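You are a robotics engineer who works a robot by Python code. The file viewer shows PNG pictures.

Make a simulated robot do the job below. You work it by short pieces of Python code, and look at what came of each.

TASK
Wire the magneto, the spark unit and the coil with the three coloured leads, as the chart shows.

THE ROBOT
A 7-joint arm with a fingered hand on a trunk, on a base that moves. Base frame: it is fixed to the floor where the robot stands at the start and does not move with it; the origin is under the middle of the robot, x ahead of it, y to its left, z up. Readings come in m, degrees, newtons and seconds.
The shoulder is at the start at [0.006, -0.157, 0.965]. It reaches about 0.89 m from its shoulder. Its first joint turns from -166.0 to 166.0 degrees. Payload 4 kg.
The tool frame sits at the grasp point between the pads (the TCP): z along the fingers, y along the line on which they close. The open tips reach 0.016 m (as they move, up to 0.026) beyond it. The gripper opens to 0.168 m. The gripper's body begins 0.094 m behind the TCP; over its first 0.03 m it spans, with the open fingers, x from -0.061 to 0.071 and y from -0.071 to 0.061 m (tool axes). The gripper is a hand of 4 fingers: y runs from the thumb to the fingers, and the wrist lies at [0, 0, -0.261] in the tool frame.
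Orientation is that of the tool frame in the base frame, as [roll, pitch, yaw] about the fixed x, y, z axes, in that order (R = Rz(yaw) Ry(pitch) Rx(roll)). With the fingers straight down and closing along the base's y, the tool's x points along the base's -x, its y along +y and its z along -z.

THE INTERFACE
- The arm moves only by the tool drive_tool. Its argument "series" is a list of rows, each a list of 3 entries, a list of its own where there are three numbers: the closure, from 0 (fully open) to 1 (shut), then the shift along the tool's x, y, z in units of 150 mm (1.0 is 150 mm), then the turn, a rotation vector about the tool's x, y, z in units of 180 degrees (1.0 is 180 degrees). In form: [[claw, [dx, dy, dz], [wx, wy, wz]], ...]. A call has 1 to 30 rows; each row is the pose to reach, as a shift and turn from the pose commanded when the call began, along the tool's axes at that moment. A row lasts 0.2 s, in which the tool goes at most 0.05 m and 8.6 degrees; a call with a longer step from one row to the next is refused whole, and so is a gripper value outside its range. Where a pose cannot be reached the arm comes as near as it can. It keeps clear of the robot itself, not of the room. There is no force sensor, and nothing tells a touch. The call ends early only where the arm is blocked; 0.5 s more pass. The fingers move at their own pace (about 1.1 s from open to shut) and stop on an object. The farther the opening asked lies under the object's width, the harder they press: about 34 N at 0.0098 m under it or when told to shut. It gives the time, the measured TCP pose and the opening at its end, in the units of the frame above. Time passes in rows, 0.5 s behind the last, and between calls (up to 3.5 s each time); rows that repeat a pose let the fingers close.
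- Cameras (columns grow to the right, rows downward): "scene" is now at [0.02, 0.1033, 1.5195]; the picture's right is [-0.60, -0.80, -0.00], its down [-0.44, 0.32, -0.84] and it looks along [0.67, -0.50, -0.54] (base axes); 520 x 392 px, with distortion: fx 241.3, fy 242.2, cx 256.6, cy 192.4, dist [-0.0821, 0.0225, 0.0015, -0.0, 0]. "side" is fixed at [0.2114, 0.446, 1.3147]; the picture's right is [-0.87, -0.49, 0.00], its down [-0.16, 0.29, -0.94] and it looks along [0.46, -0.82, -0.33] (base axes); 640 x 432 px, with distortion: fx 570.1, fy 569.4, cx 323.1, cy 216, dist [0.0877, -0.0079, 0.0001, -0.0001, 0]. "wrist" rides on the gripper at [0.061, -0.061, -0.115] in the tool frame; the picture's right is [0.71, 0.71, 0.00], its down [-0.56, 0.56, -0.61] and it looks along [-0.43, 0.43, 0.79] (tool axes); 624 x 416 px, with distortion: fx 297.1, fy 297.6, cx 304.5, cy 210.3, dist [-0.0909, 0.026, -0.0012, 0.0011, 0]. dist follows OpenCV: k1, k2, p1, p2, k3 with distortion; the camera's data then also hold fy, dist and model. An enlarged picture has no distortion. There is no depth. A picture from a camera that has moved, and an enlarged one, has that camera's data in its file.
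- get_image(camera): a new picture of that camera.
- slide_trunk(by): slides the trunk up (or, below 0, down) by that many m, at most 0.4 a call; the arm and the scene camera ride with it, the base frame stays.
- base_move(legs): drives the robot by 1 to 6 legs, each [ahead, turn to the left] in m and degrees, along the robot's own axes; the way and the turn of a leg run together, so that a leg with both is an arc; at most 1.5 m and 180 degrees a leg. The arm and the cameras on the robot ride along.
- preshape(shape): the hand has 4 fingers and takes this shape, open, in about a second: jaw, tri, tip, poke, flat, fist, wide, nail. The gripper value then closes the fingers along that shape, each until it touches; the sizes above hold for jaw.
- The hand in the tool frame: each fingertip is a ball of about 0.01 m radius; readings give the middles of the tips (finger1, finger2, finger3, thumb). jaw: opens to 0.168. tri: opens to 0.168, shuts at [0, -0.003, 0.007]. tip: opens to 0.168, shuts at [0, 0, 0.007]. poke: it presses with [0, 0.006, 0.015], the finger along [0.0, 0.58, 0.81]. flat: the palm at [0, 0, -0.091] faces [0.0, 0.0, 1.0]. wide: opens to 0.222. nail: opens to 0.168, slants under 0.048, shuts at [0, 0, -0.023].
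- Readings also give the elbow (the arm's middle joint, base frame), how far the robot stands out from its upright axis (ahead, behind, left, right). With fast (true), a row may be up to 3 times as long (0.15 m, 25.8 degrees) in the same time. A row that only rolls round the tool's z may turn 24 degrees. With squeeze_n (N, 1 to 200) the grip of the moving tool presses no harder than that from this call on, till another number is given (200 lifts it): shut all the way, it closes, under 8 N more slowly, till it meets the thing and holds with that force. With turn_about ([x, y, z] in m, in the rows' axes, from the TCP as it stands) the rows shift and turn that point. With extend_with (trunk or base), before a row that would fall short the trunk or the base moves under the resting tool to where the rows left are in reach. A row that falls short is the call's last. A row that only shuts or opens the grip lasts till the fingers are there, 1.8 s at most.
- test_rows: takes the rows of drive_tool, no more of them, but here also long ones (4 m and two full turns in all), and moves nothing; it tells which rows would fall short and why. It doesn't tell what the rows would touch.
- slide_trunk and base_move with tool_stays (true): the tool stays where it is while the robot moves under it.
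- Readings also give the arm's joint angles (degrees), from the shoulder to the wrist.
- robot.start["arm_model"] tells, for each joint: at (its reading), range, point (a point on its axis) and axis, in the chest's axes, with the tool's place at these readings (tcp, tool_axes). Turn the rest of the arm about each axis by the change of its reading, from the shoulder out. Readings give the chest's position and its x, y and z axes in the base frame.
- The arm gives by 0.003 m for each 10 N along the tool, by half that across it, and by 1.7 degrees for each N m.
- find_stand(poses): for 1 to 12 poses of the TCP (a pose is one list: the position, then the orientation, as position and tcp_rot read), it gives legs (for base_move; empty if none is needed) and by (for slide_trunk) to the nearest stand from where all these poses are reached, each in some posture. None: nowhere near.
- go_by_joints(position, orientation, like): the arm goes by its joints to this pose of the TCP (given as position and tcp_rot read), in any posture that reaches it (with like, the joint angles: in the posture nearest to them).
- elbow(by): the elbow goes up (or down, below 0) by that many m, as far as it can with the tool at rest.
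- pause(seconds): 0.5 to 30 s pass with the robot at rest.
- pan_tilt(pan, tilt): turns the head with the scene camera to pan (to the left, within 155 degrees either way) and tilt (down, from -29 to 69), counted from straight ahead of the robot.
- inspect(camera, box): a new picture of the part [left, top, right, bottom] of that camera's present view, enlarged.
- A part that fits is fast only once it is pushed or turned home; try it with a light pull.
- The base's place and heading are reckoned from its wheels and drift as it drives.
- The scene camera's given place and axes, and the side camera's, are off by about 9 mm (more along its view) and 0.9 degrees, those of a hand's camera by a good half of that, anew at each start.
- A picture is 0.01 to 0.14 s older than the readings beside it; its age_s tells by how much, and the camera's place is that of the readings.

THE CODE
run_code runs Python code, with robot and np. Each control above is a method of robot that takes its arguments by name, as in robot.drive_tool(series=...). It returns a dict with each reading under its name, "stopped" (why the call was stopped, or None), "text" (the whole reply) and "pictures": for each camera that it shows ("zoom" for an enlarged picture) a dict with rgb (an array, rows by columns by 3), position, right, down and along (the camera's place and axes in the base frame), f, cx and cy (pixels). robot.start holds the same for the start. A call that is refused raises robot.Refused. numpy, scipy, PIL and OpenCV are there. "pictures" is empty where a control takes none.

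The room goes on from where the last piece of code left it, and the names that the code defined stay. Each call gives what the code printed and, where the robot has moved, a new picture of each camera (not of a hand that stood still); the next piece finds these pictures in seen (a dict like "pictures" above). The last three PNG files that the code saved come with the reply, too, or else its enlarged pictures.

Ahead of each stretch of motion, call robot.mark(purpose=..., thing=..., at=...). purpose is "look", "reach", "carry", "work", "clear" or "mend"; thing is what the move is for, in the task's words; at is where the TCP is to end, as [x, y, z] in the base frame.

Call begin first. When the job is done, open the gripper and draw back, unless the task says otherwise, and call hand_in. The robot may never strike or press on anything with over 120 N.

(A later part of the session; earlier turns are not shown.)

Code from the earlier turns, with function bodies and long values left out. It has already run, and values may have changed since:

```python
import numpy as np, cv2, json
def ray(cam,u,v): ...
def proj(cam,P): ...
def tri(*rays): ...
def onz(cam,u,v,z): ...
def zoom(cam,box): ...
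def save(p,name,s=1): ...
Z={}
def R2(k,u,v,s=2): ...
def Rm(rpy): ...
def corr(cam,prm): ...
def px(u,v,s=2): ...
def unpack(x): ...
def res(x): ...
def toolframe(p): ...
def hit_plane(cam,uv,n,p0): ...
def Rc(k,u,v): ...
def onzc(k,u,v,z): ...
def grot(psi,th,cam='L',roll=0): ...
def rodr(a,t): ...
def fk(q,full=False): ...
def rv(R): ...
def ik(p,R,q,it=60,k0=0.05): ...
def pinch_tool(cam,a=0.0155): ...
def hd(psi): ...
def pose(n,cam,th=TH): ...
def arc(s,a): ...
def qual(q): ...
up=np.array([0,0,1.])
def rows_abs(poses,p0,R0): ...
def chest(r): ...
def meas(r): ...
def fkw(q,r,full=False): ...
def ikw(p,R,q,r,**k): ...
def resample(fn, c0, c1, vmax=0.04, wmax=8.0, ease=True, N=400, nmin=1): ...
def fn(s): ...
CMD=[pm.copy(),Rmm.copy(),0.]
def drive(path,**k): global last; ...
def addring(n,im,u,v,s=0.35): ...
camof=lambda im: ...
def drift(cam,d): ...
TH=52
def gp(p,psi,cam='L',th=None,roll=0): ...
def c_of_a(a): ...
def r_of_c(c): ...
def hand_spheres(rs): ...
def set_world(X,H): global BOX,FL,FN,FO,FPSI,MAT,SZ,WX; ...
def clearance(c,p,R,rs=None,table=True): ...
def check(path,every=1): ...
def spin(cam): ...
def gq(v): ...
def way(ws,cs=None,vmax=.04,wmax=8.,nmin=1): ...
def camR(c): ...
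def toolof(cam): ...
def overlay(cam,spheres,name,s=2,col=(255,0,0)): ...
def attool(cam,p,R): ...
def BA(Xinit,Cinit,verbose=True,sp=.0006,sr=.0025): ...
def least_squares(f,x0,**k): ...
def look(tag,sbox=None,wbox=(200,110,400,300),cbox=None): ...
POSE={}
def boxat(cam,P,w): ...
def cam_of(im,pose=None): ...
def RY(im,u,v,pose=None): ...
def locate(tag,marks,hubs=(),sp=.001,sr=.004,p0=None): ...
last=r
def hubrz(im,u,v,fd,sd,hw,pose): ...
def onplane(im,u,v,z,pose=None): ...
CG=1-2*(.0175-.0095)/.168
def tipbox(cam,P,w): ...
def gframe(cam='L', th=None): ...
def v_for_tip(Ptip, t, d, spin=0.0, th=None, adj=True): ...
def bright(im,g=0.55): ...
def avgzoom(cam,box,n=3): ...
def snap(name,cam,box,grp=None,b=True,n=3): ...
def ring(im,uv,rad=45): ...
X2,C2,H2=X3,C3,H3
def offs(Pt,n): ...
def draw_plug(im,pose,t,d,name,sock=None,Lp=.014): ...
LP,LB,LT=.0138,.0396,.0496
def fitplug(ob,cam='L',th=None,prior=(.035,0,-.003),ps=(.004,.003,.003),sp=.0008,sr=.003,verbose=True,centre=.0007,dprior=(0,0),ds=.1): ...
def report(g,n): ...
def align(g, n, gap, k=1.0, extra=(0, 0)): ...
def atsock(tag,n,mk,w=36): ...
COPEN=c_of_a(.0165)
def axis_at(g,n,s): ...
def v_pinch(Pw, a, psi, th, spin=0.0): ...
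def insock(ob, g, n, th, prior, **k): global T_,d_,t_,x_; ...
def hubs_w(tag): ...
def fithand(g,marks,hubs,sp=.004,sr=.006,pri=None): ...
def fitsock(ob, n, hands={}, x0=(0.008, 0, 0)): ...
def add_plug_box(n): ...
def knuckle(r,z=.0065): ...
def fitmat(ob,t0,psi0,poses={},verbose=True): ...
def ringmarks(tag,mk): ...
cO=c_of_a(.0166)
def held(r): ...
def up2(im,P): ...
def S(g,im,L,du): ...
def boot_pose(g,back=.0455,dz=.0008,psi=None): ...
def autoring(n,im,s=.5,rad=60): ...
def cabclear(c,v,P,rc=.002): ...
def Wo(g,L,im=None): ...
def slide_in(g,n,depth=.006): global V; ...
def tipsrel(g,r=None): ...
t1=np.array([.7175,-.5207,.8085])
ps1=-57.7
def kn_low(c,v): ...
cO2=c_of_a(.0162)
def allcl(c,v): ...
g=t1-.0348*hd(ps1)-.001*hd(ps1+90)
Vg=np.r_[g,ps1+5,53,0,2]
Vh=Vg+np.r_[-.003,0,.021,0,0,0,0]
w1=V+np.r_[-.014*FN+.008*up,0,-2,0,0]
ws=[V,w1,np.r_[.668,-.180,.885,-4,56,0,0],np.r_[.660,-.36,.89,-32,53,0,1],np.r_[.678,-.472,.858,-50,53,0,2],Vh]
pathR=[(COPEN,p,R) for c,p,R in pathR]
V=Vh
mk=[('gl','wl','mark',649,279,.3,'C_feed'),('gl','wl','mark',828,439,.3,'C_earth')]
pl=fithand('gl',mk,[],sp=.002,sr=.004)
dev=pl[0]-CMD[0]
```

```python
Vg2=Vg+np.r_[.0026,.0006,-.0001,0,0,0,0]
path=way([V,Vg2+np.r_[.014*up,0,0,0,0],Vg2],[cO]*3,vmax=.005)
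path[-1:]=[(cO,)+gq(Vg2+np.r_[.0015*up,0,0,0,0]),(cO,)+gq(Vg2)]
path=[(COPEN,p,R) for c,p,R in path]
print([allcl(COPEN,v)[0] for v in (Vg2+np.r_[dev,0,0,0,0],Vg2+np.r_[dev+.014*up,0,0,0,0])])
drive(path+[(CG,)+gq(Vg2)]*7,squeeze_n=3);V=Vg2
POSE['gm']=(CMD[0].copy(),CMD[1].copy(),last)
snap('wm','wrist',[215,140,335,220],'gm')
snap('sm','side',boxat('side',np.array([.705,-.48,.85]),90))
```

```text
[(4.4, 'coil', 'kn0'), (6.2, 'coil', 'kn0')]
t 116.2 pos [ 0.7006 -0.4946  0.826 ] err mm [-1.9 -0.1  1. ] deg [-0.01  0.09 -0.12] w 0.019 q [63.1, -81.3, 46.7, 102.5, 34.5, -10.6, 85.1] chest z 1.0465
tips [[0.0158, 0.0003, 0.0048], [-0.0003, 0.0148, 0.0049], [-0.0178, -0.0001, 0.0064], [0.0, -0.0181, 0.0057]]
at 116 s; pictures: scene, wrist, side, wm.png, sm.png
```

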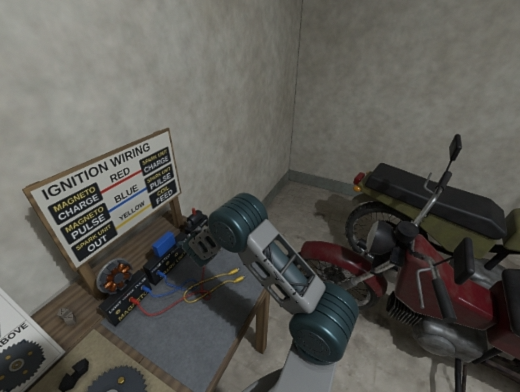

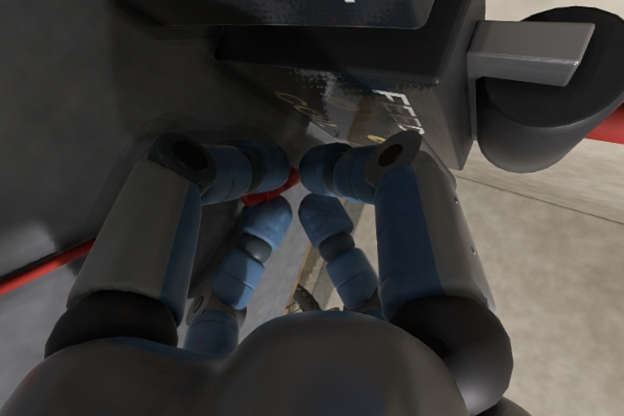

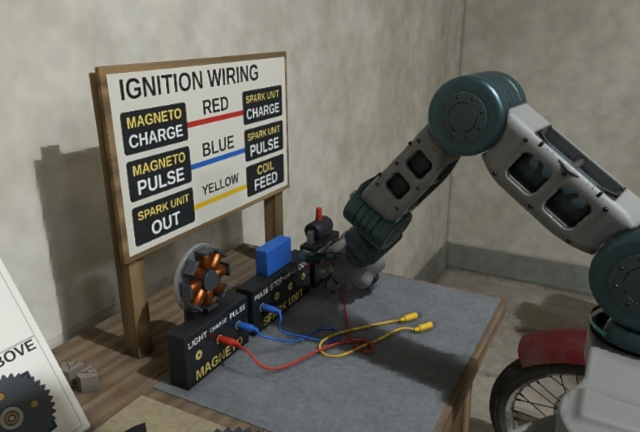

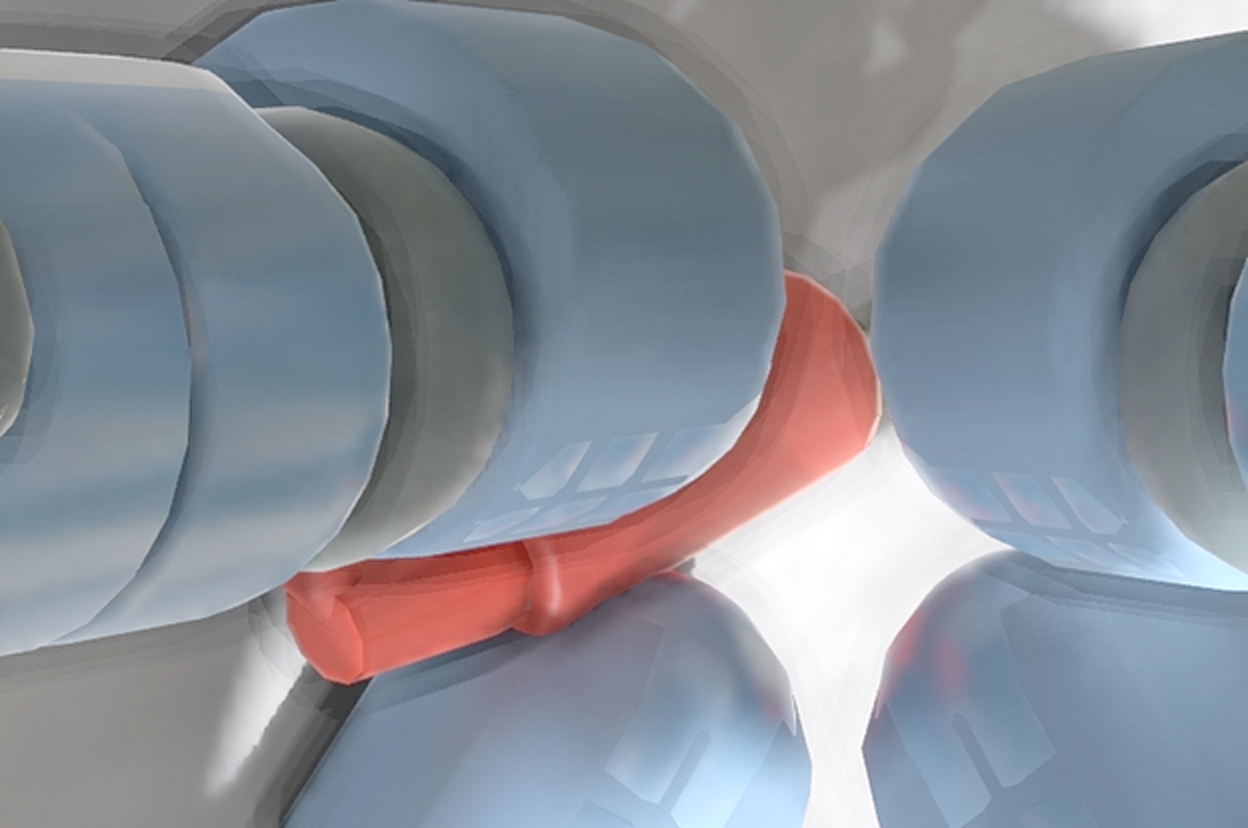

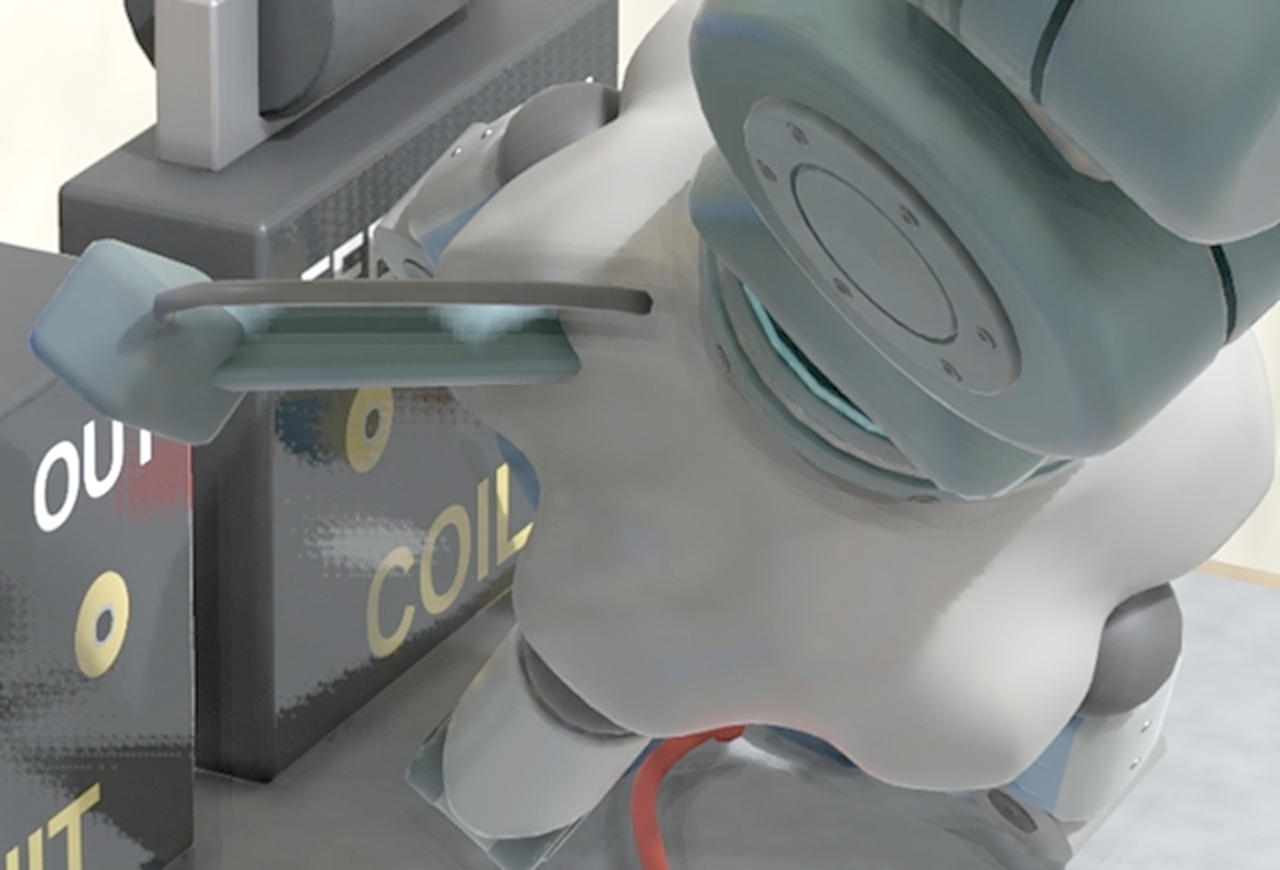

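```python
r=drive([(CG,)+gq(V)]*3,squeeze_n=4)
POSE['gm2']=(CMD[0].copy(),CMD[1].copy(),last)
snap('wm2','wrist',[215,140,335,220],'gm2')
```

```text
t 116.9 pos [ 0.7007 -0.4946  0.8257] err mm [-1.8 -0.1  0.7] deg [-0.01  0.09 -0.12] w 0.0195 q [63.1, -81.3, 46.8, 102.5, 34.5, -10.6, 85.1] chest z 1.0464
tips [[0.015, -0.0001, 0.0045], [-0.0002, 0.0126, 0.0037], [-0.0174, -0.0002, 0.0051], [0.0, -0.0181, 0.0057]]
at 117 s; pictures: scene, wrist, side, wm2.png
```

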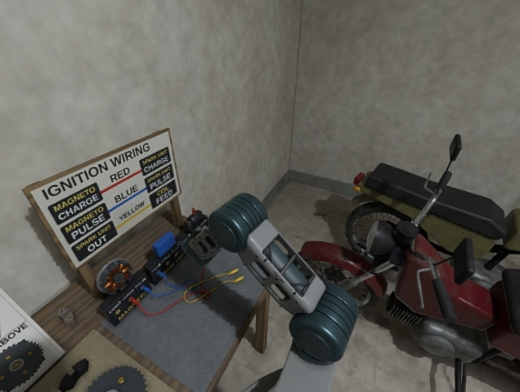

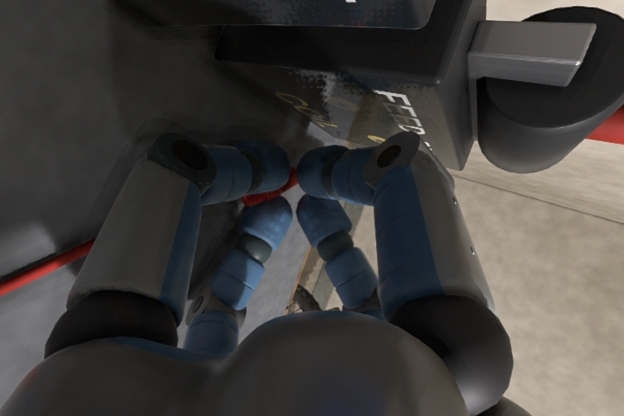

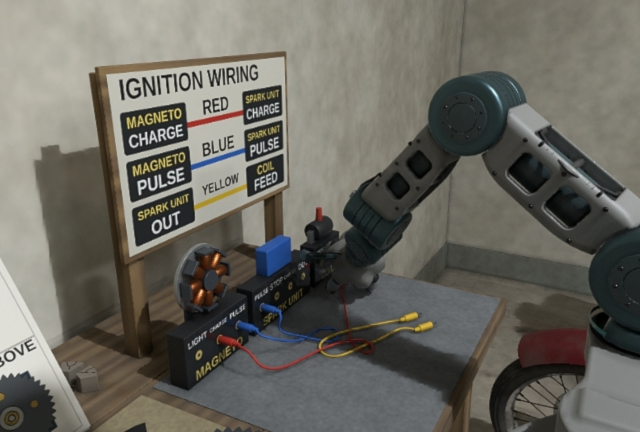

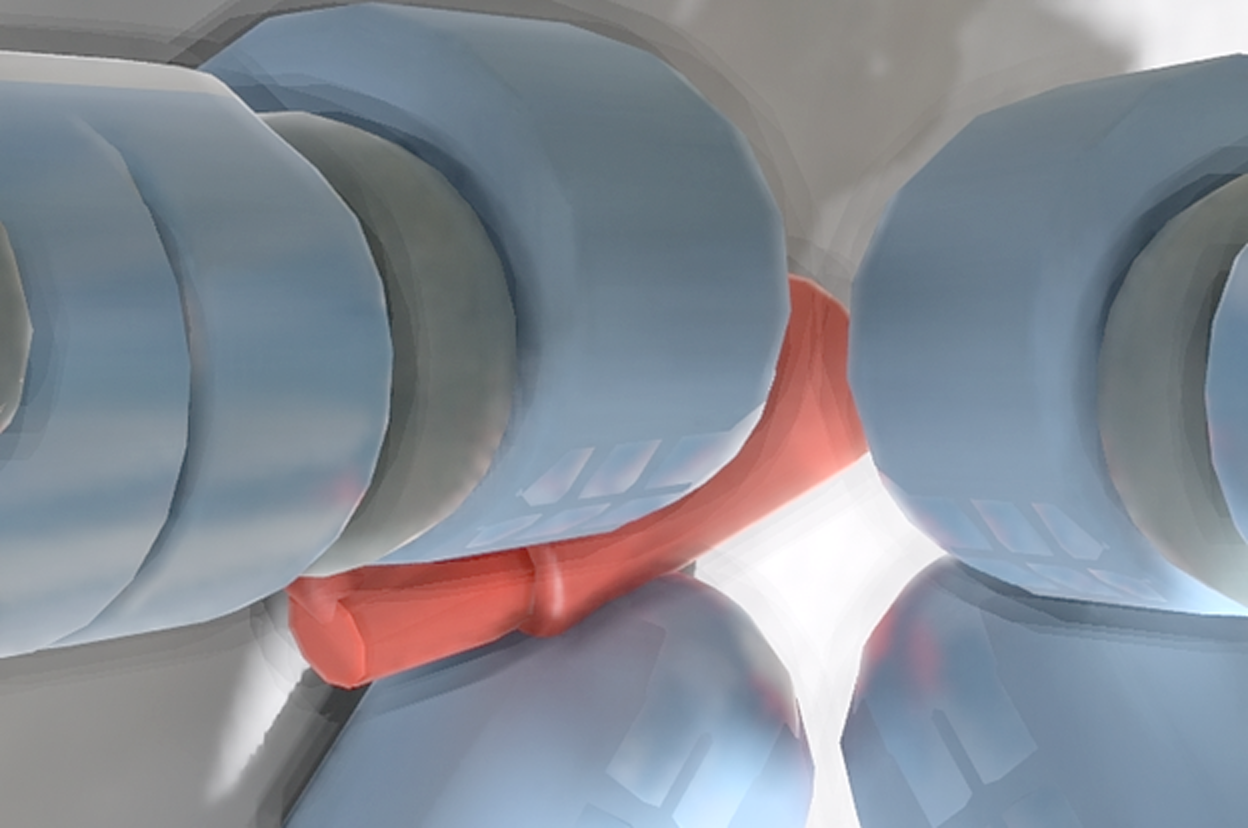

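```python
obm=Wo('gm',[('edge',862,450,.12),('edge',690,557,.12),('frim',790,271,.2),('frim',835,295,.2),('frim',880,390,.2),('back',325,637,.4),('rrim',545,635,.3),('rrim',563,590,.3)])
t_,d_,T_,x_=fitplug(obm,prior=(.036,-.002,-.0012),ps=(.002,.002,.0008),sp=.0001,sr=.0003,dprior=(-.05,-.017),ds=.025)
Vs=v_for_tip(X2['S_charge']-.0055*FN,t_,d_)+np.r_[0.0003,.0003,0,0,0,0,0];print(Vs)
V2=V+np.r_[-.003,0,.012,0,0,0,0]
ws=[V2,np.r_[.684,-.452,.843,-38,TH,0,1],np.r_[.680,-.385,.852,-10,TH,0,0],Vs+np.r_[-.011*FN-.002*FL+.001*up,0,0,0,0],Vs]
p2=way(ws,[CG]*len(ws),vmax=.016,wmax=5.5);check(p2,2);print(len(p2))
ok='every row is in reach' in robot.test_rows(series=rows_abs(p2,CMD[0],CMD[1]))['text']
if ok and min(clearance(*x)[0][0] for x in p2)>5:
    robot.mark(purpose='carry',thing='red lead to spark unit CHARGE',at=list(map(float,gq(Vs)[0])))
    r=drive(way([V,V2],[CG]*2,vmax=.004,nmin=3));V=V2
    if held(r):
        drive(p2);V=Vs
        mkW=atsock('n','S_charge',['S_stop','C_feed','C_earth'])
```

```text
tip fwd/left/up mm [36.71 -1.48 -1.55] +- [0.61 0.49 0.45] yaw,pitch [-2.8 -0.4] +- [0.7 0.7]
gm dev [0. 0. 0.] [-0. -0.  0.]
res [-0.4  0.2 -0.7  0.4  0.4 -0.2  0.  -1.   0.4]
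[ 0.6992 -0.3495  0.8488  3.9105 52.4173  0.      0.    ]
0 0.9 [ 0.697 -0.489  0.841] ((np.float64(12.1), 'coil', 'kn0'), (np.float64(14.6), 'tip2'))
2 0.9 [ 0.688 -0.464  0.857] ((np.float64(26.1), 'coil', 'dist0'), (np.float64(30.0), 'tip2'))
4 0.9 [ 0.686 -0.437  0.863] ((np.float64(30.4), 'spark', 'dist0'), (np.float64(36.8), 'tip2'))
6 0.9 [ 0.684 -0.411  0.867] ((np.float64(31.8), 'spark', 'tip0'), (np.float64(40.8), 'tip2'))
8 0.9 [ 0.684 -0.385  0.869] ((np.float64(33.2), 'spark', 'tip0'), (np.float64(42.3), 'tip2'))
10 0.9 [ 0.687 -0.361  0.868] ((np.float64(31.5), 'spark', 'tip0'), (np.float64(41.2), 'tip2'))
12 0.9 [ 0.703 -0.349  0.865] ((np.float64(14.9), 'spark', 'tip1'), (np.float64(39.1), 'tip2'))
every row is in reach
13
t 118.9 pos [ 0.6979 -0.4939  0.8378] err mm [-1.6  0.6  0.8] deg [ 0.09 -0.1   0.04] w 0.0192 q [63.3, -81.5, 44.5, 103.5, 34.3, -9.5, 84.3] chest z 1.0464
tips [[0.0157, -0.0002, 0.0055], [-0.0001, 0.0142, 0.0037], [-0.0185, 0.0002, 0.0065], [0.0, -0.0181, 0.0057]]
t 122.0 pos [ 0.7022 -0.3475  0.8668] err mm [-0.9  1.7  1.4] deg [-0.02 -0.29 -0.11] w 0.0192 q [76.8, -77.7, 35.0, 111.8, -22.9, -14.6, 20.8] chest z 1.0464
tips [[0.0157, -0.0002, 0.0055], [-0.0001, 0.0142, 0.0037], [-0.0185, 0.0002, 0.0065], [0.0, -0.0181, 0.0057]]
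S_stop wnm0 [614.  407.6] off [-4.5 -7.1] axes [60.6 81.1]
C_feed wnm1 [617.5 397.3] off [-3.5 -5.6] axes [24.8 48.8]
C_earth wnm2 [642.3 483.9] off [ 8.6 38.8] axes [ 97.7 149.6]
at 122 s; pictures: scene, wrist, side, sn.png, wn.png
```

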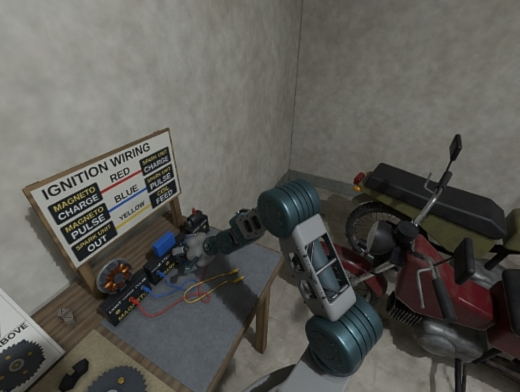

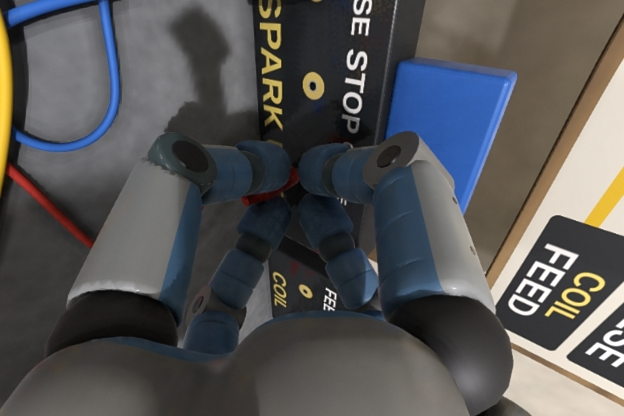

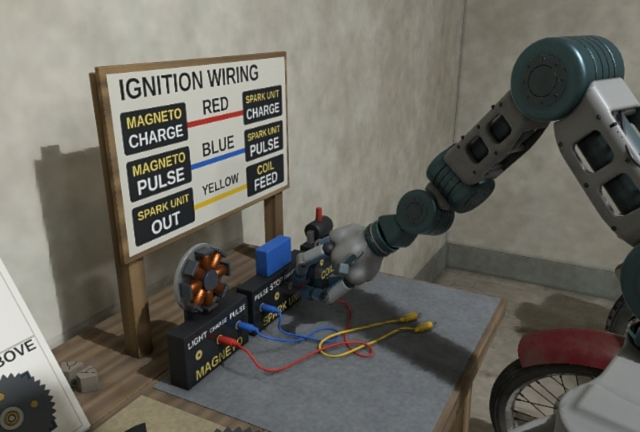

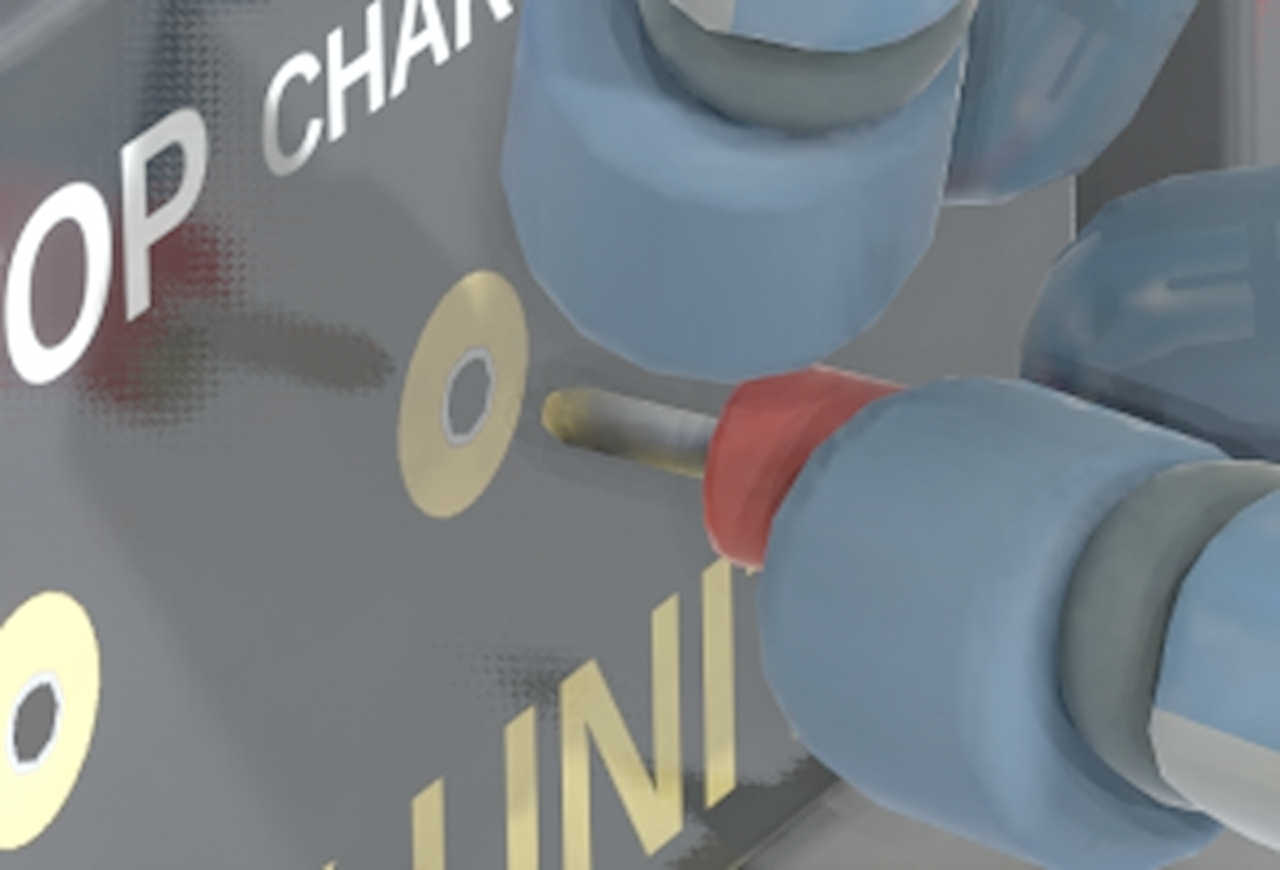

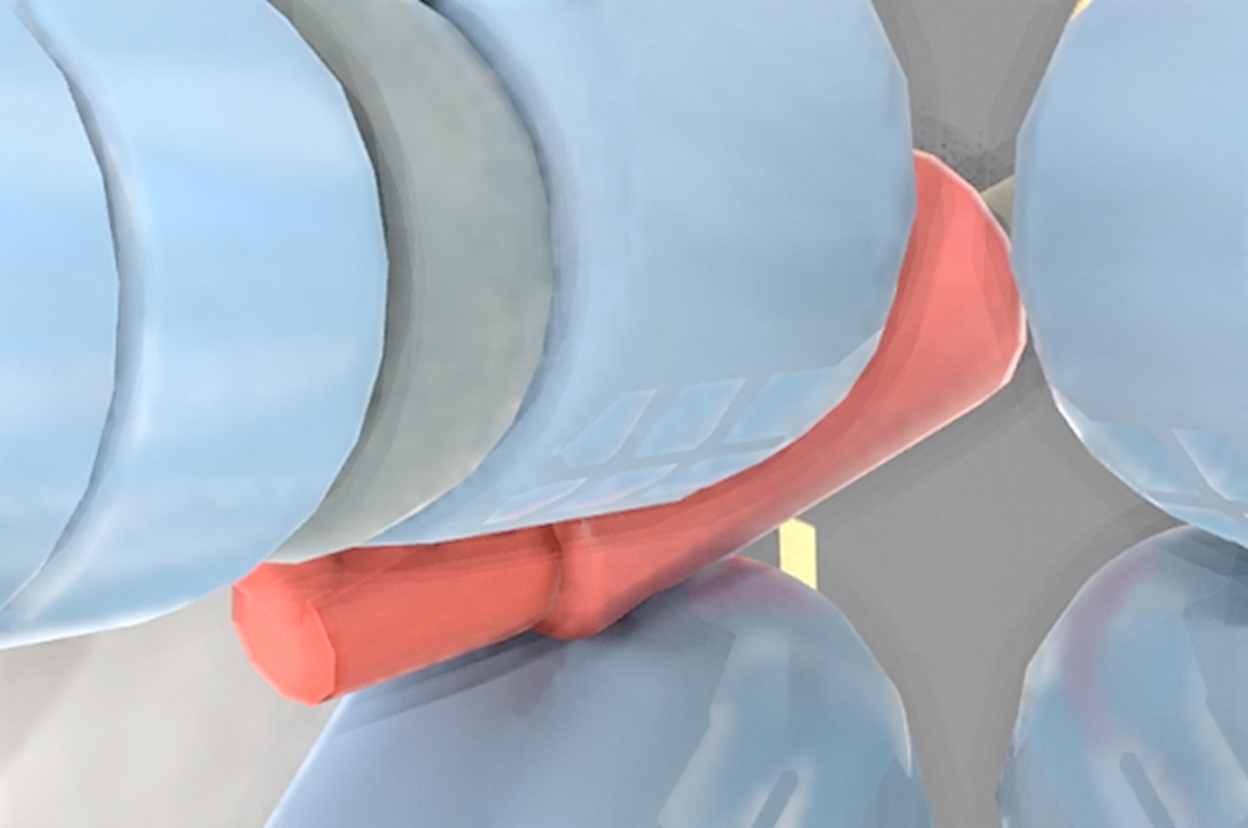

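```python
mkW=mkW[:2]
du=up2('sn',X2['S_charge'])[0]-np.array([469,397]);print(du)
obn=S('gn','sn',[('tip',548,413,.25),('pin',575,445,.15),('pin',700,477,.15),('pin',585,388,.15),('pin',715,416,.15),('frim',703,495,.2),('frim',738,385,.2),('frim',718,550,.2),('edge',818,365,.2),('edge',905,386,.2)],du)
wn=[('edge',1008,384,.12),('edge',735,555,.12),('frim',930,153,.2),('frim',975,188,.2),('frim',1026,325,.2),('pin',982,193,.15),('pin',1012,175,.15),('back',283,640,.4),('rrim',580,638,.3)]
obn+=Wo('gn',wn)+mkW
t_,d_,T_,x_=fitplug(obn,prior=(.0365,-.001,-.001),sp=.001)
report('gn','S_charge')
Vn=align('gn','S_charge',.0012,k=.8);print(V,Vn)
assert np.abs(Vn-V)[:3].max()<.008 and np.abs(Vn-V)[3:].max()<3
path=way([V,Vn],[CG]*2,vmax=.0025,nmin=2)
robot.mark(purpose='work',thing='red lead into spark unit CHARGE',at=list(map(float,gq(Vn+np.r_[.006*FN,0,0,0,0])[0])))
drive(path);V=Vn
mkW=atsock('o','S_charge',['S_stop','C_feed'])
```

```text
[-7.1976 -4.789 ]
tip fwd/left/up mm [36.94 -1.54 -1.94] +- [0.46 0.41 0.41] yaw,pitch [-2.6 -0.2] +- [0.7 0.6]
gn dev [-0.09 -0.5   0.7 ] [-0.04  0.02 -0.01]
res [-0.2 -1.  -1.1 -0.5 -1.1  0.2  0.6  0.1 -0.4 -0.1 -0.1 -1.   0.3  0.2  0.3 -0.2 -0.7 -0.4 -0.5  0.  -0.7  0.   0.1  0.1 -0.1]
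tip from S_charge fwd/left/up [-5.06 -0.28  0.3 ] dir left/up deg [0.1 0.2]
[ 0.6992 -0.3495  0.8488  3.9105 52.4173  0.      0.    ] [ 0.7031 -0.3491  0.8487  3.8095 52.2441  0.      0.    ]
t 122.8 pos [ 0.7052 -0.348   0.8661] err mm [-1.8  0.8  0.9] deg [ 0.03 -0.39 -0.06] w 0.0192 q [77.8, -79.0, 35.7, 110.2, -22.5, -13.9, 21.5] chest z 1.0451
tips [[0.0157, -0.0002, 0.0055], [-0.0001, 0.0142, 0.0037], [-0.0185, 0.0002, 0.0065], [0.0, -0.0181, 0.0057]]
S_stop wom0 [632.8 390.3] off [  4.6 -15.4] axes [61.2 82.7]
C_feed wom1 [631.1 385.1] off [  2.8 -11.7] axes [24.6 49.2]
at 123 s; pictures: scene, wrist, side, so.png, wo.png
```

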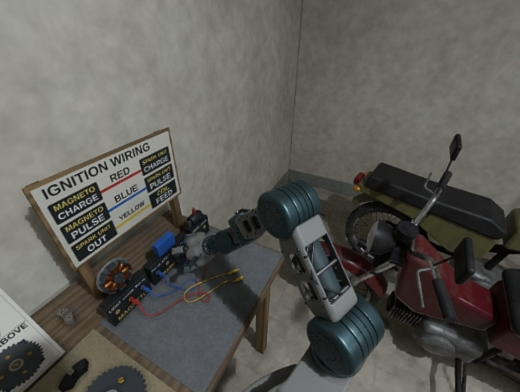

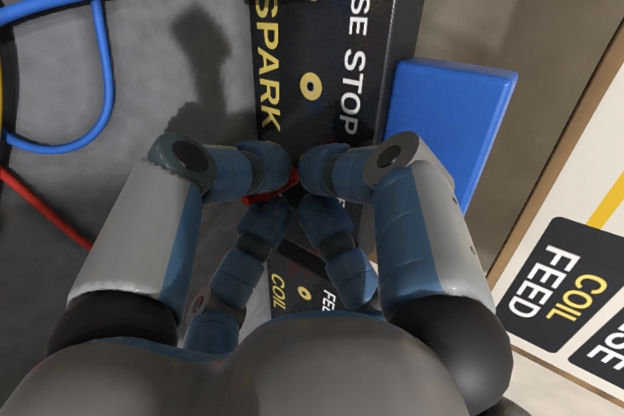

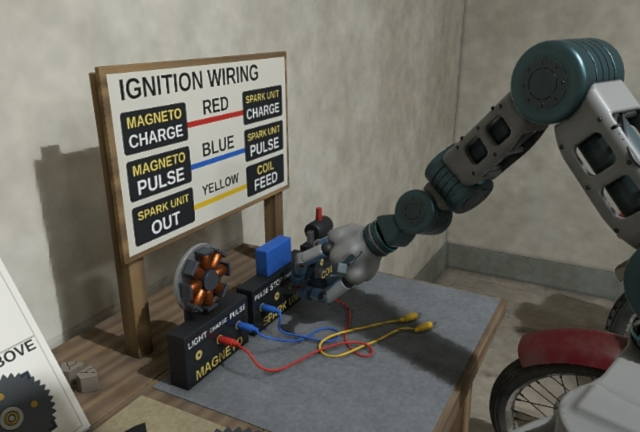

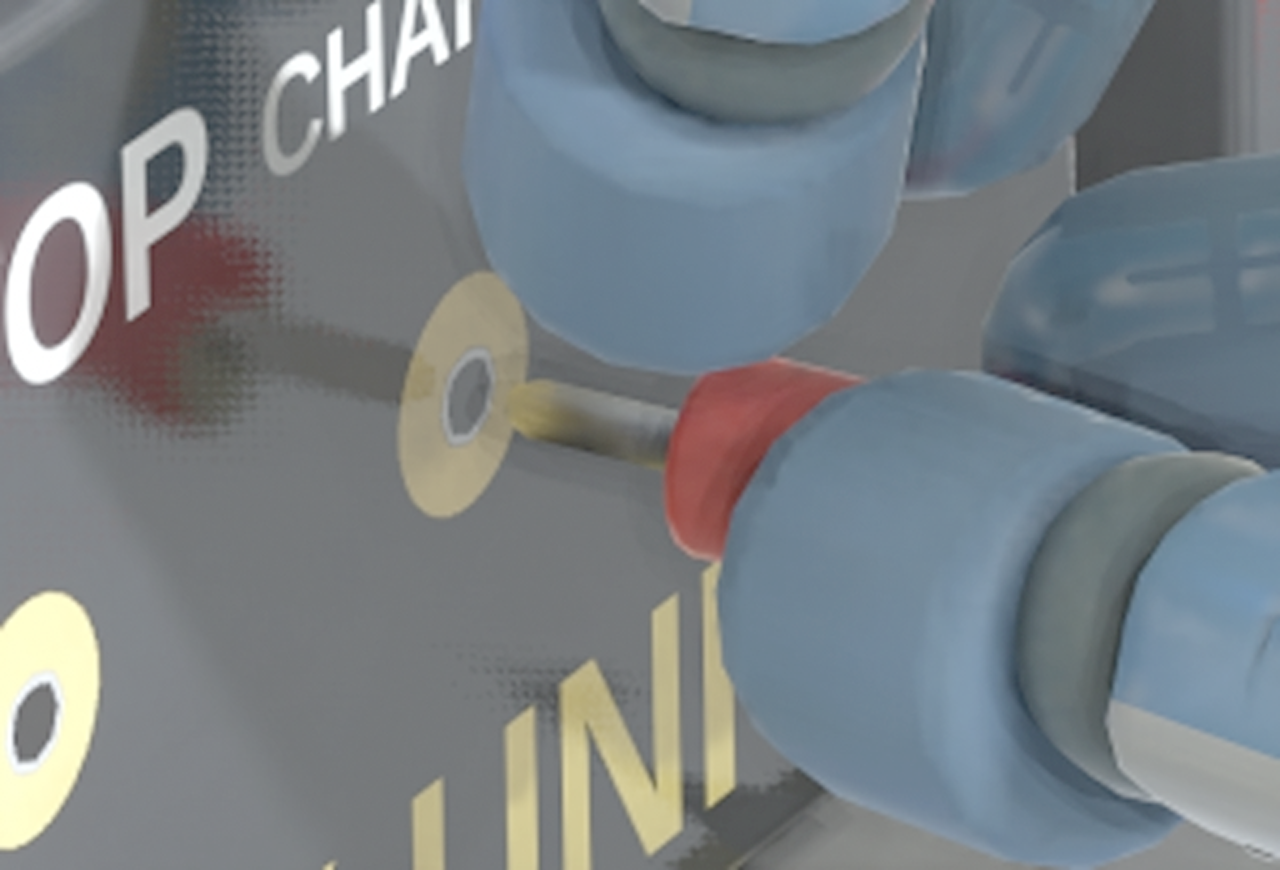

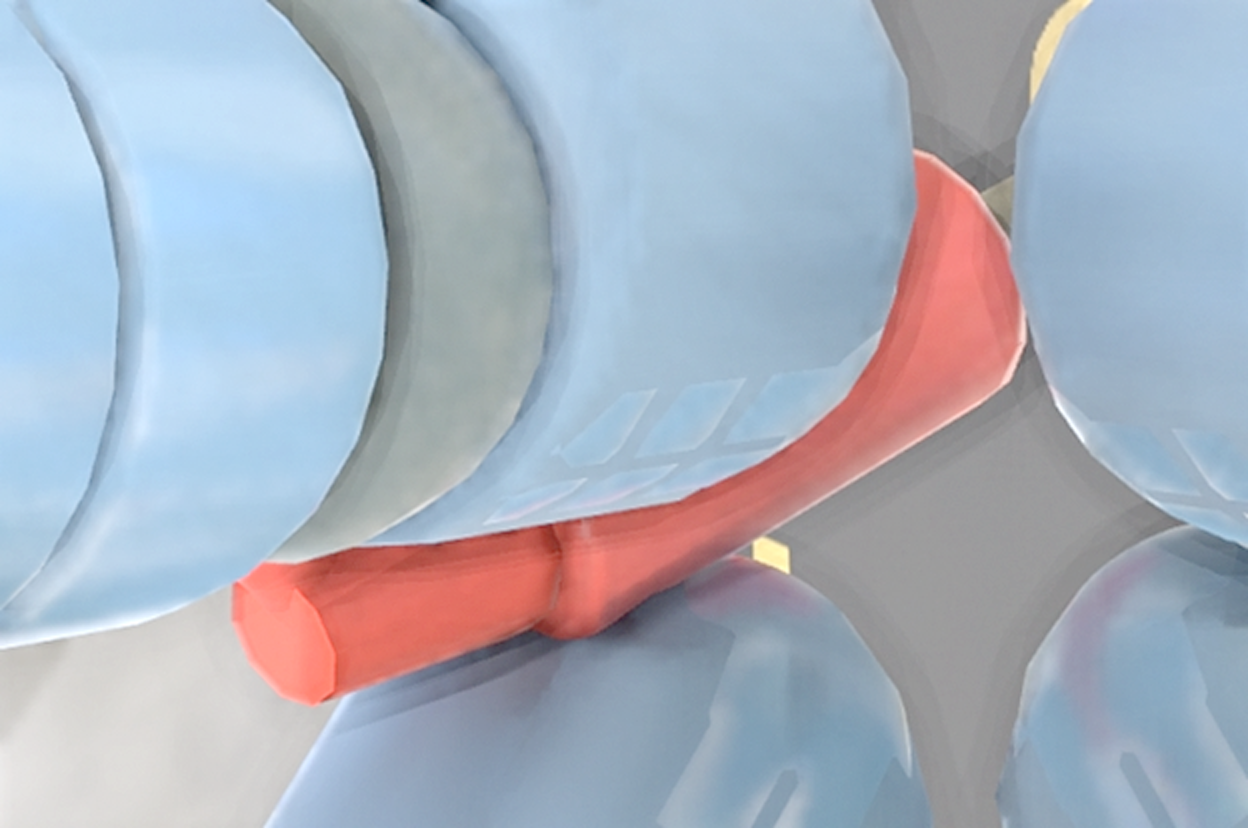

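```python
obo=S('go','so',[('tip',510,405,.3),('pin',540,438,.15),('pin',662,468,.15),('pin',547,380,.15),('pin',677,408,.15),('frim',665,487,.2),('frim',700,377,.2),('frim',680,542,.2),('edge',780,357,.2),('edge',862,377,.2)],du)
obo+=Wo('go',wn)+mkW
t_,d_,T_,x_=fitplug(obn+obo,prior=(.0365,-.001,-.001),sp=.001)
report('gn','S_charge');report('go','S_charge')
slide_in('go','S_charge',.0062)
mkW=atsock('p','S_charge',['S_stop','C_feed'])
```

```text
tip fwd/left/up mm [36.74 -1.37 -1.72] +- [0.36 0.3  0.3 ] yaw,pitch [-2.6 -0.1] +- [0.5 0.5]
gn dev [ 0.03 -0.5   0.58] [-0.07  0.01 -0.04]
go dev [-1.18 -1.11  0.63] [ 0.02  0.05 -0.01]
res [-0.2 -1.1 -1.  -0.5 -1.2  0.1  0.6  0.2 -0.4 -0.1 -0.1 -1.1  0.3  0.1  0.2 -0.3 -0.7 -0.4 -0.4  0.1 -0.6  0.  -0.   0.2 -0.2  0.  -0.7 -1.1 -0.9 -1.   0.2
  0.6  0.1 -0.3 -0.1 -0.2 -1.1  0.3  0.1  0.2 -0.3 -0.7 -0.4 -0.4  0.1 -0.6 -0.   0.8  0.1  0.4]
tip from S_charge fwd/left/up [-5.15 -0.14  0.4 ] dir left/up deg [0.1 0.3]
tip from S_charge fwd/left/up [-2.51 -0.4   0.14] dir left/up deg [0.1 0.1]
6 ((np.float64(2.3), 'spark', 'tip1'), (np.float64(38.8), 'tip2'))
t 124.2 pos [ 0.7156 -0.3479  0.8663] err mm [-0.1  0.3  1.2] deg [-0.01 -0.47 -0.01] w 0.0185 q [76.3, -78.3, 36.4, 108.7, -22.0, -13.5, 22.3] chest z 1.0451
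tips [[0.0157, -0.0002, 0.0055], [-0.0001, 0.0142, 0.0037], [-0.015, 0.0, 0.0057], [0.0007, -0.0156, 0.0055]]
S_stop wpm0 [624.2 400.3] off [ -1.1 -10.5] axes [61.6 85.6]
C_feed wpm1 [623.9 395. ] off [-1.5 -6. ] axes [23.9 50.3]
at 124 s; pictures: scene, wrist, side, sp.png, wp.png
```

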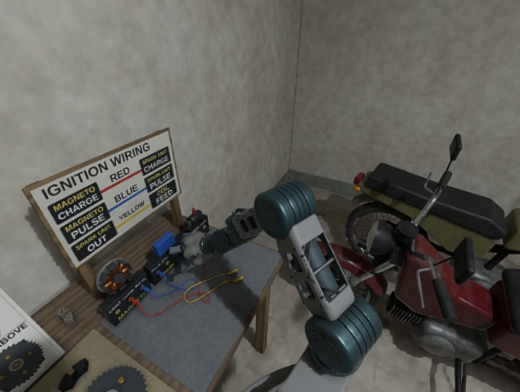

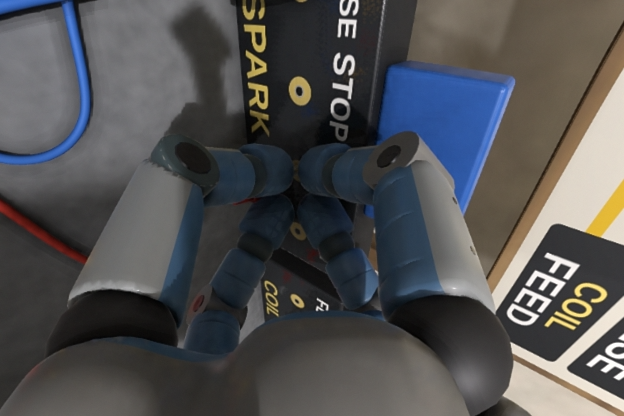

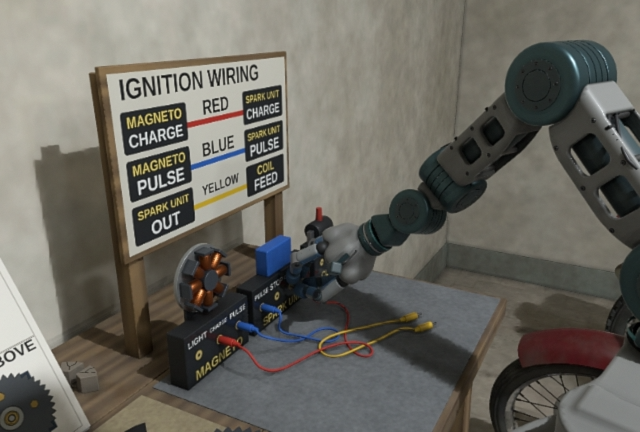

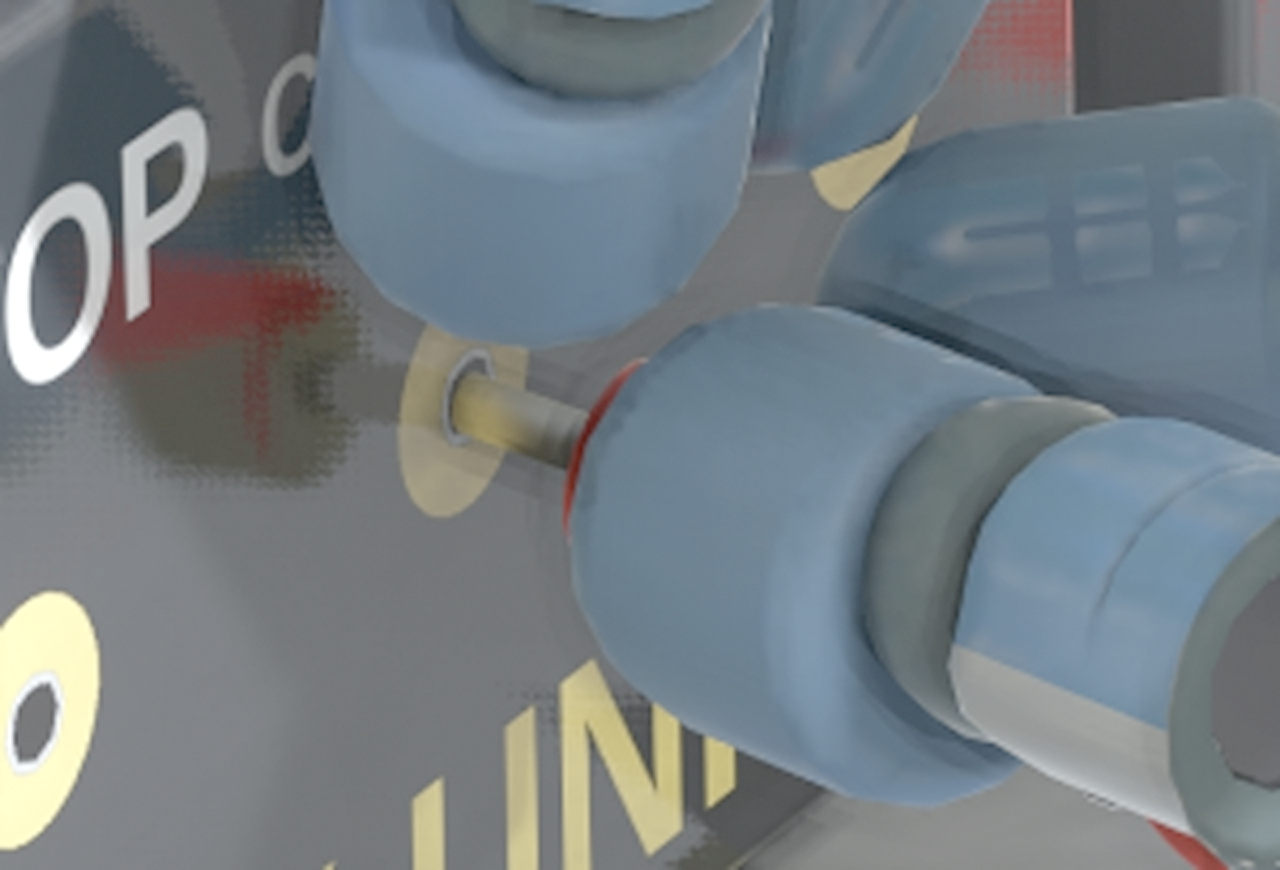

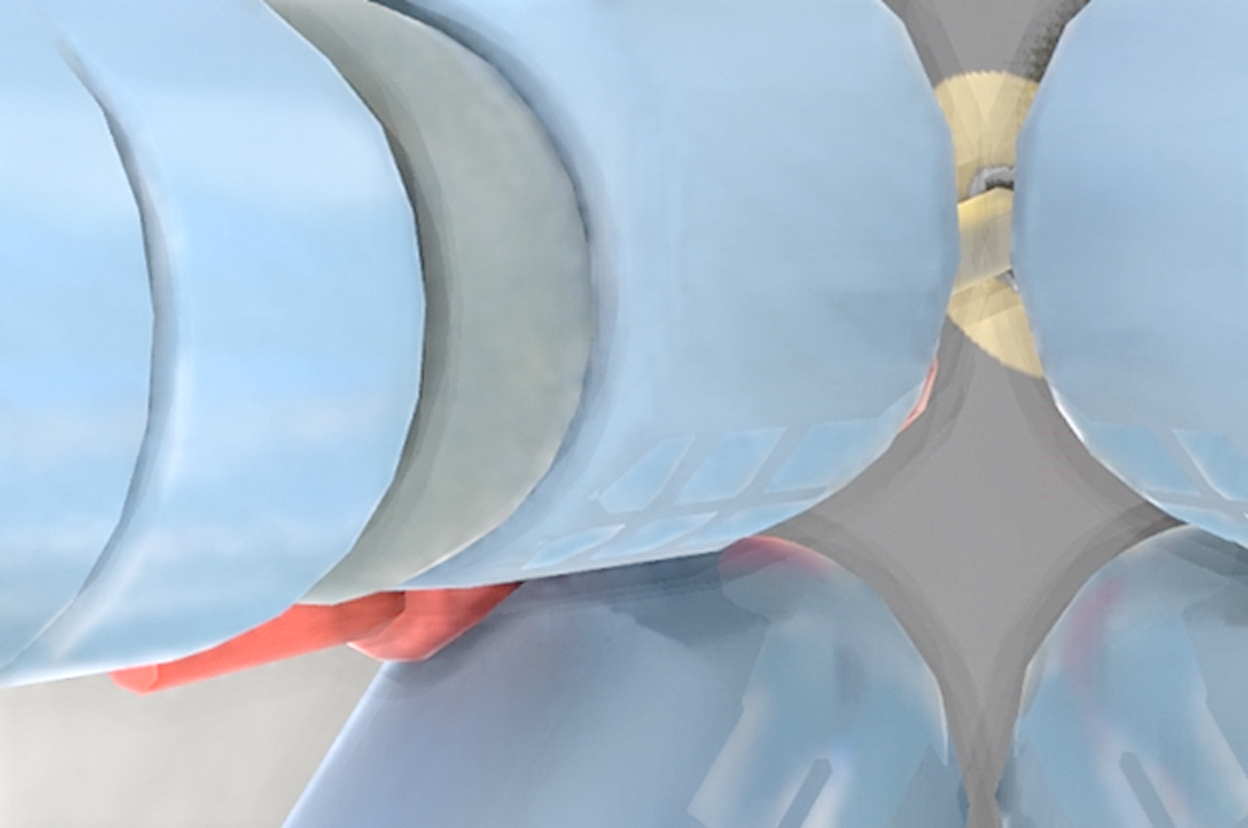

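```python
V0=V+np.r_[-.001*FN+.0008*up,0,0,0,0]
Vn=np.r_[X2['S_charge']-.0425*FN,2.5,57,0,0];Vn[2]=.8462
path=[(COPEN,)+gq(V0)]*2+way([V0,V0+np.r_[-.007*FN,0,1.5,0,0],Vn],[COPEN]*3,vmax=.006,wmax=4)
robot.mark(purpose='reach',thing='boot of the red plug in spark unit CHARGE',at=list(map(float,gq(Vn+np.r_[-.008*up,0,5,0,0])[0])))
drive(path);V=Vn
mkW=atsock('q','S_charge',['S_stop','C_feed'],w=44)
```

```text
t 125.9 pos [ 0.7005 -0.3475  0.8635] err mm [-0.7  1.9  0.5] deg [0.07 0.09 0.25] w 0.0273 q [79.9, -80.4, 37.7, 112.6, -24.8, -22.0, 19.4] chest z 1.0451
tips [[0.0227, -0.0008, 0.0068], [0.0001, 0.0237, 0.007], [-0.0233, 0.0002, 0.0069], [0.0004, -0.0233, 0.006]]
S_stop wqm0 [628.9 433.3] off [2.7 5.9] axes [63.8 79.1]
C_feed wqm1 [622.9 420.2] off [-0.8  5.6] axes [25.6 48.5]
at 126 s; pictures: scene, wrist, side, sq.png, wq.png
```

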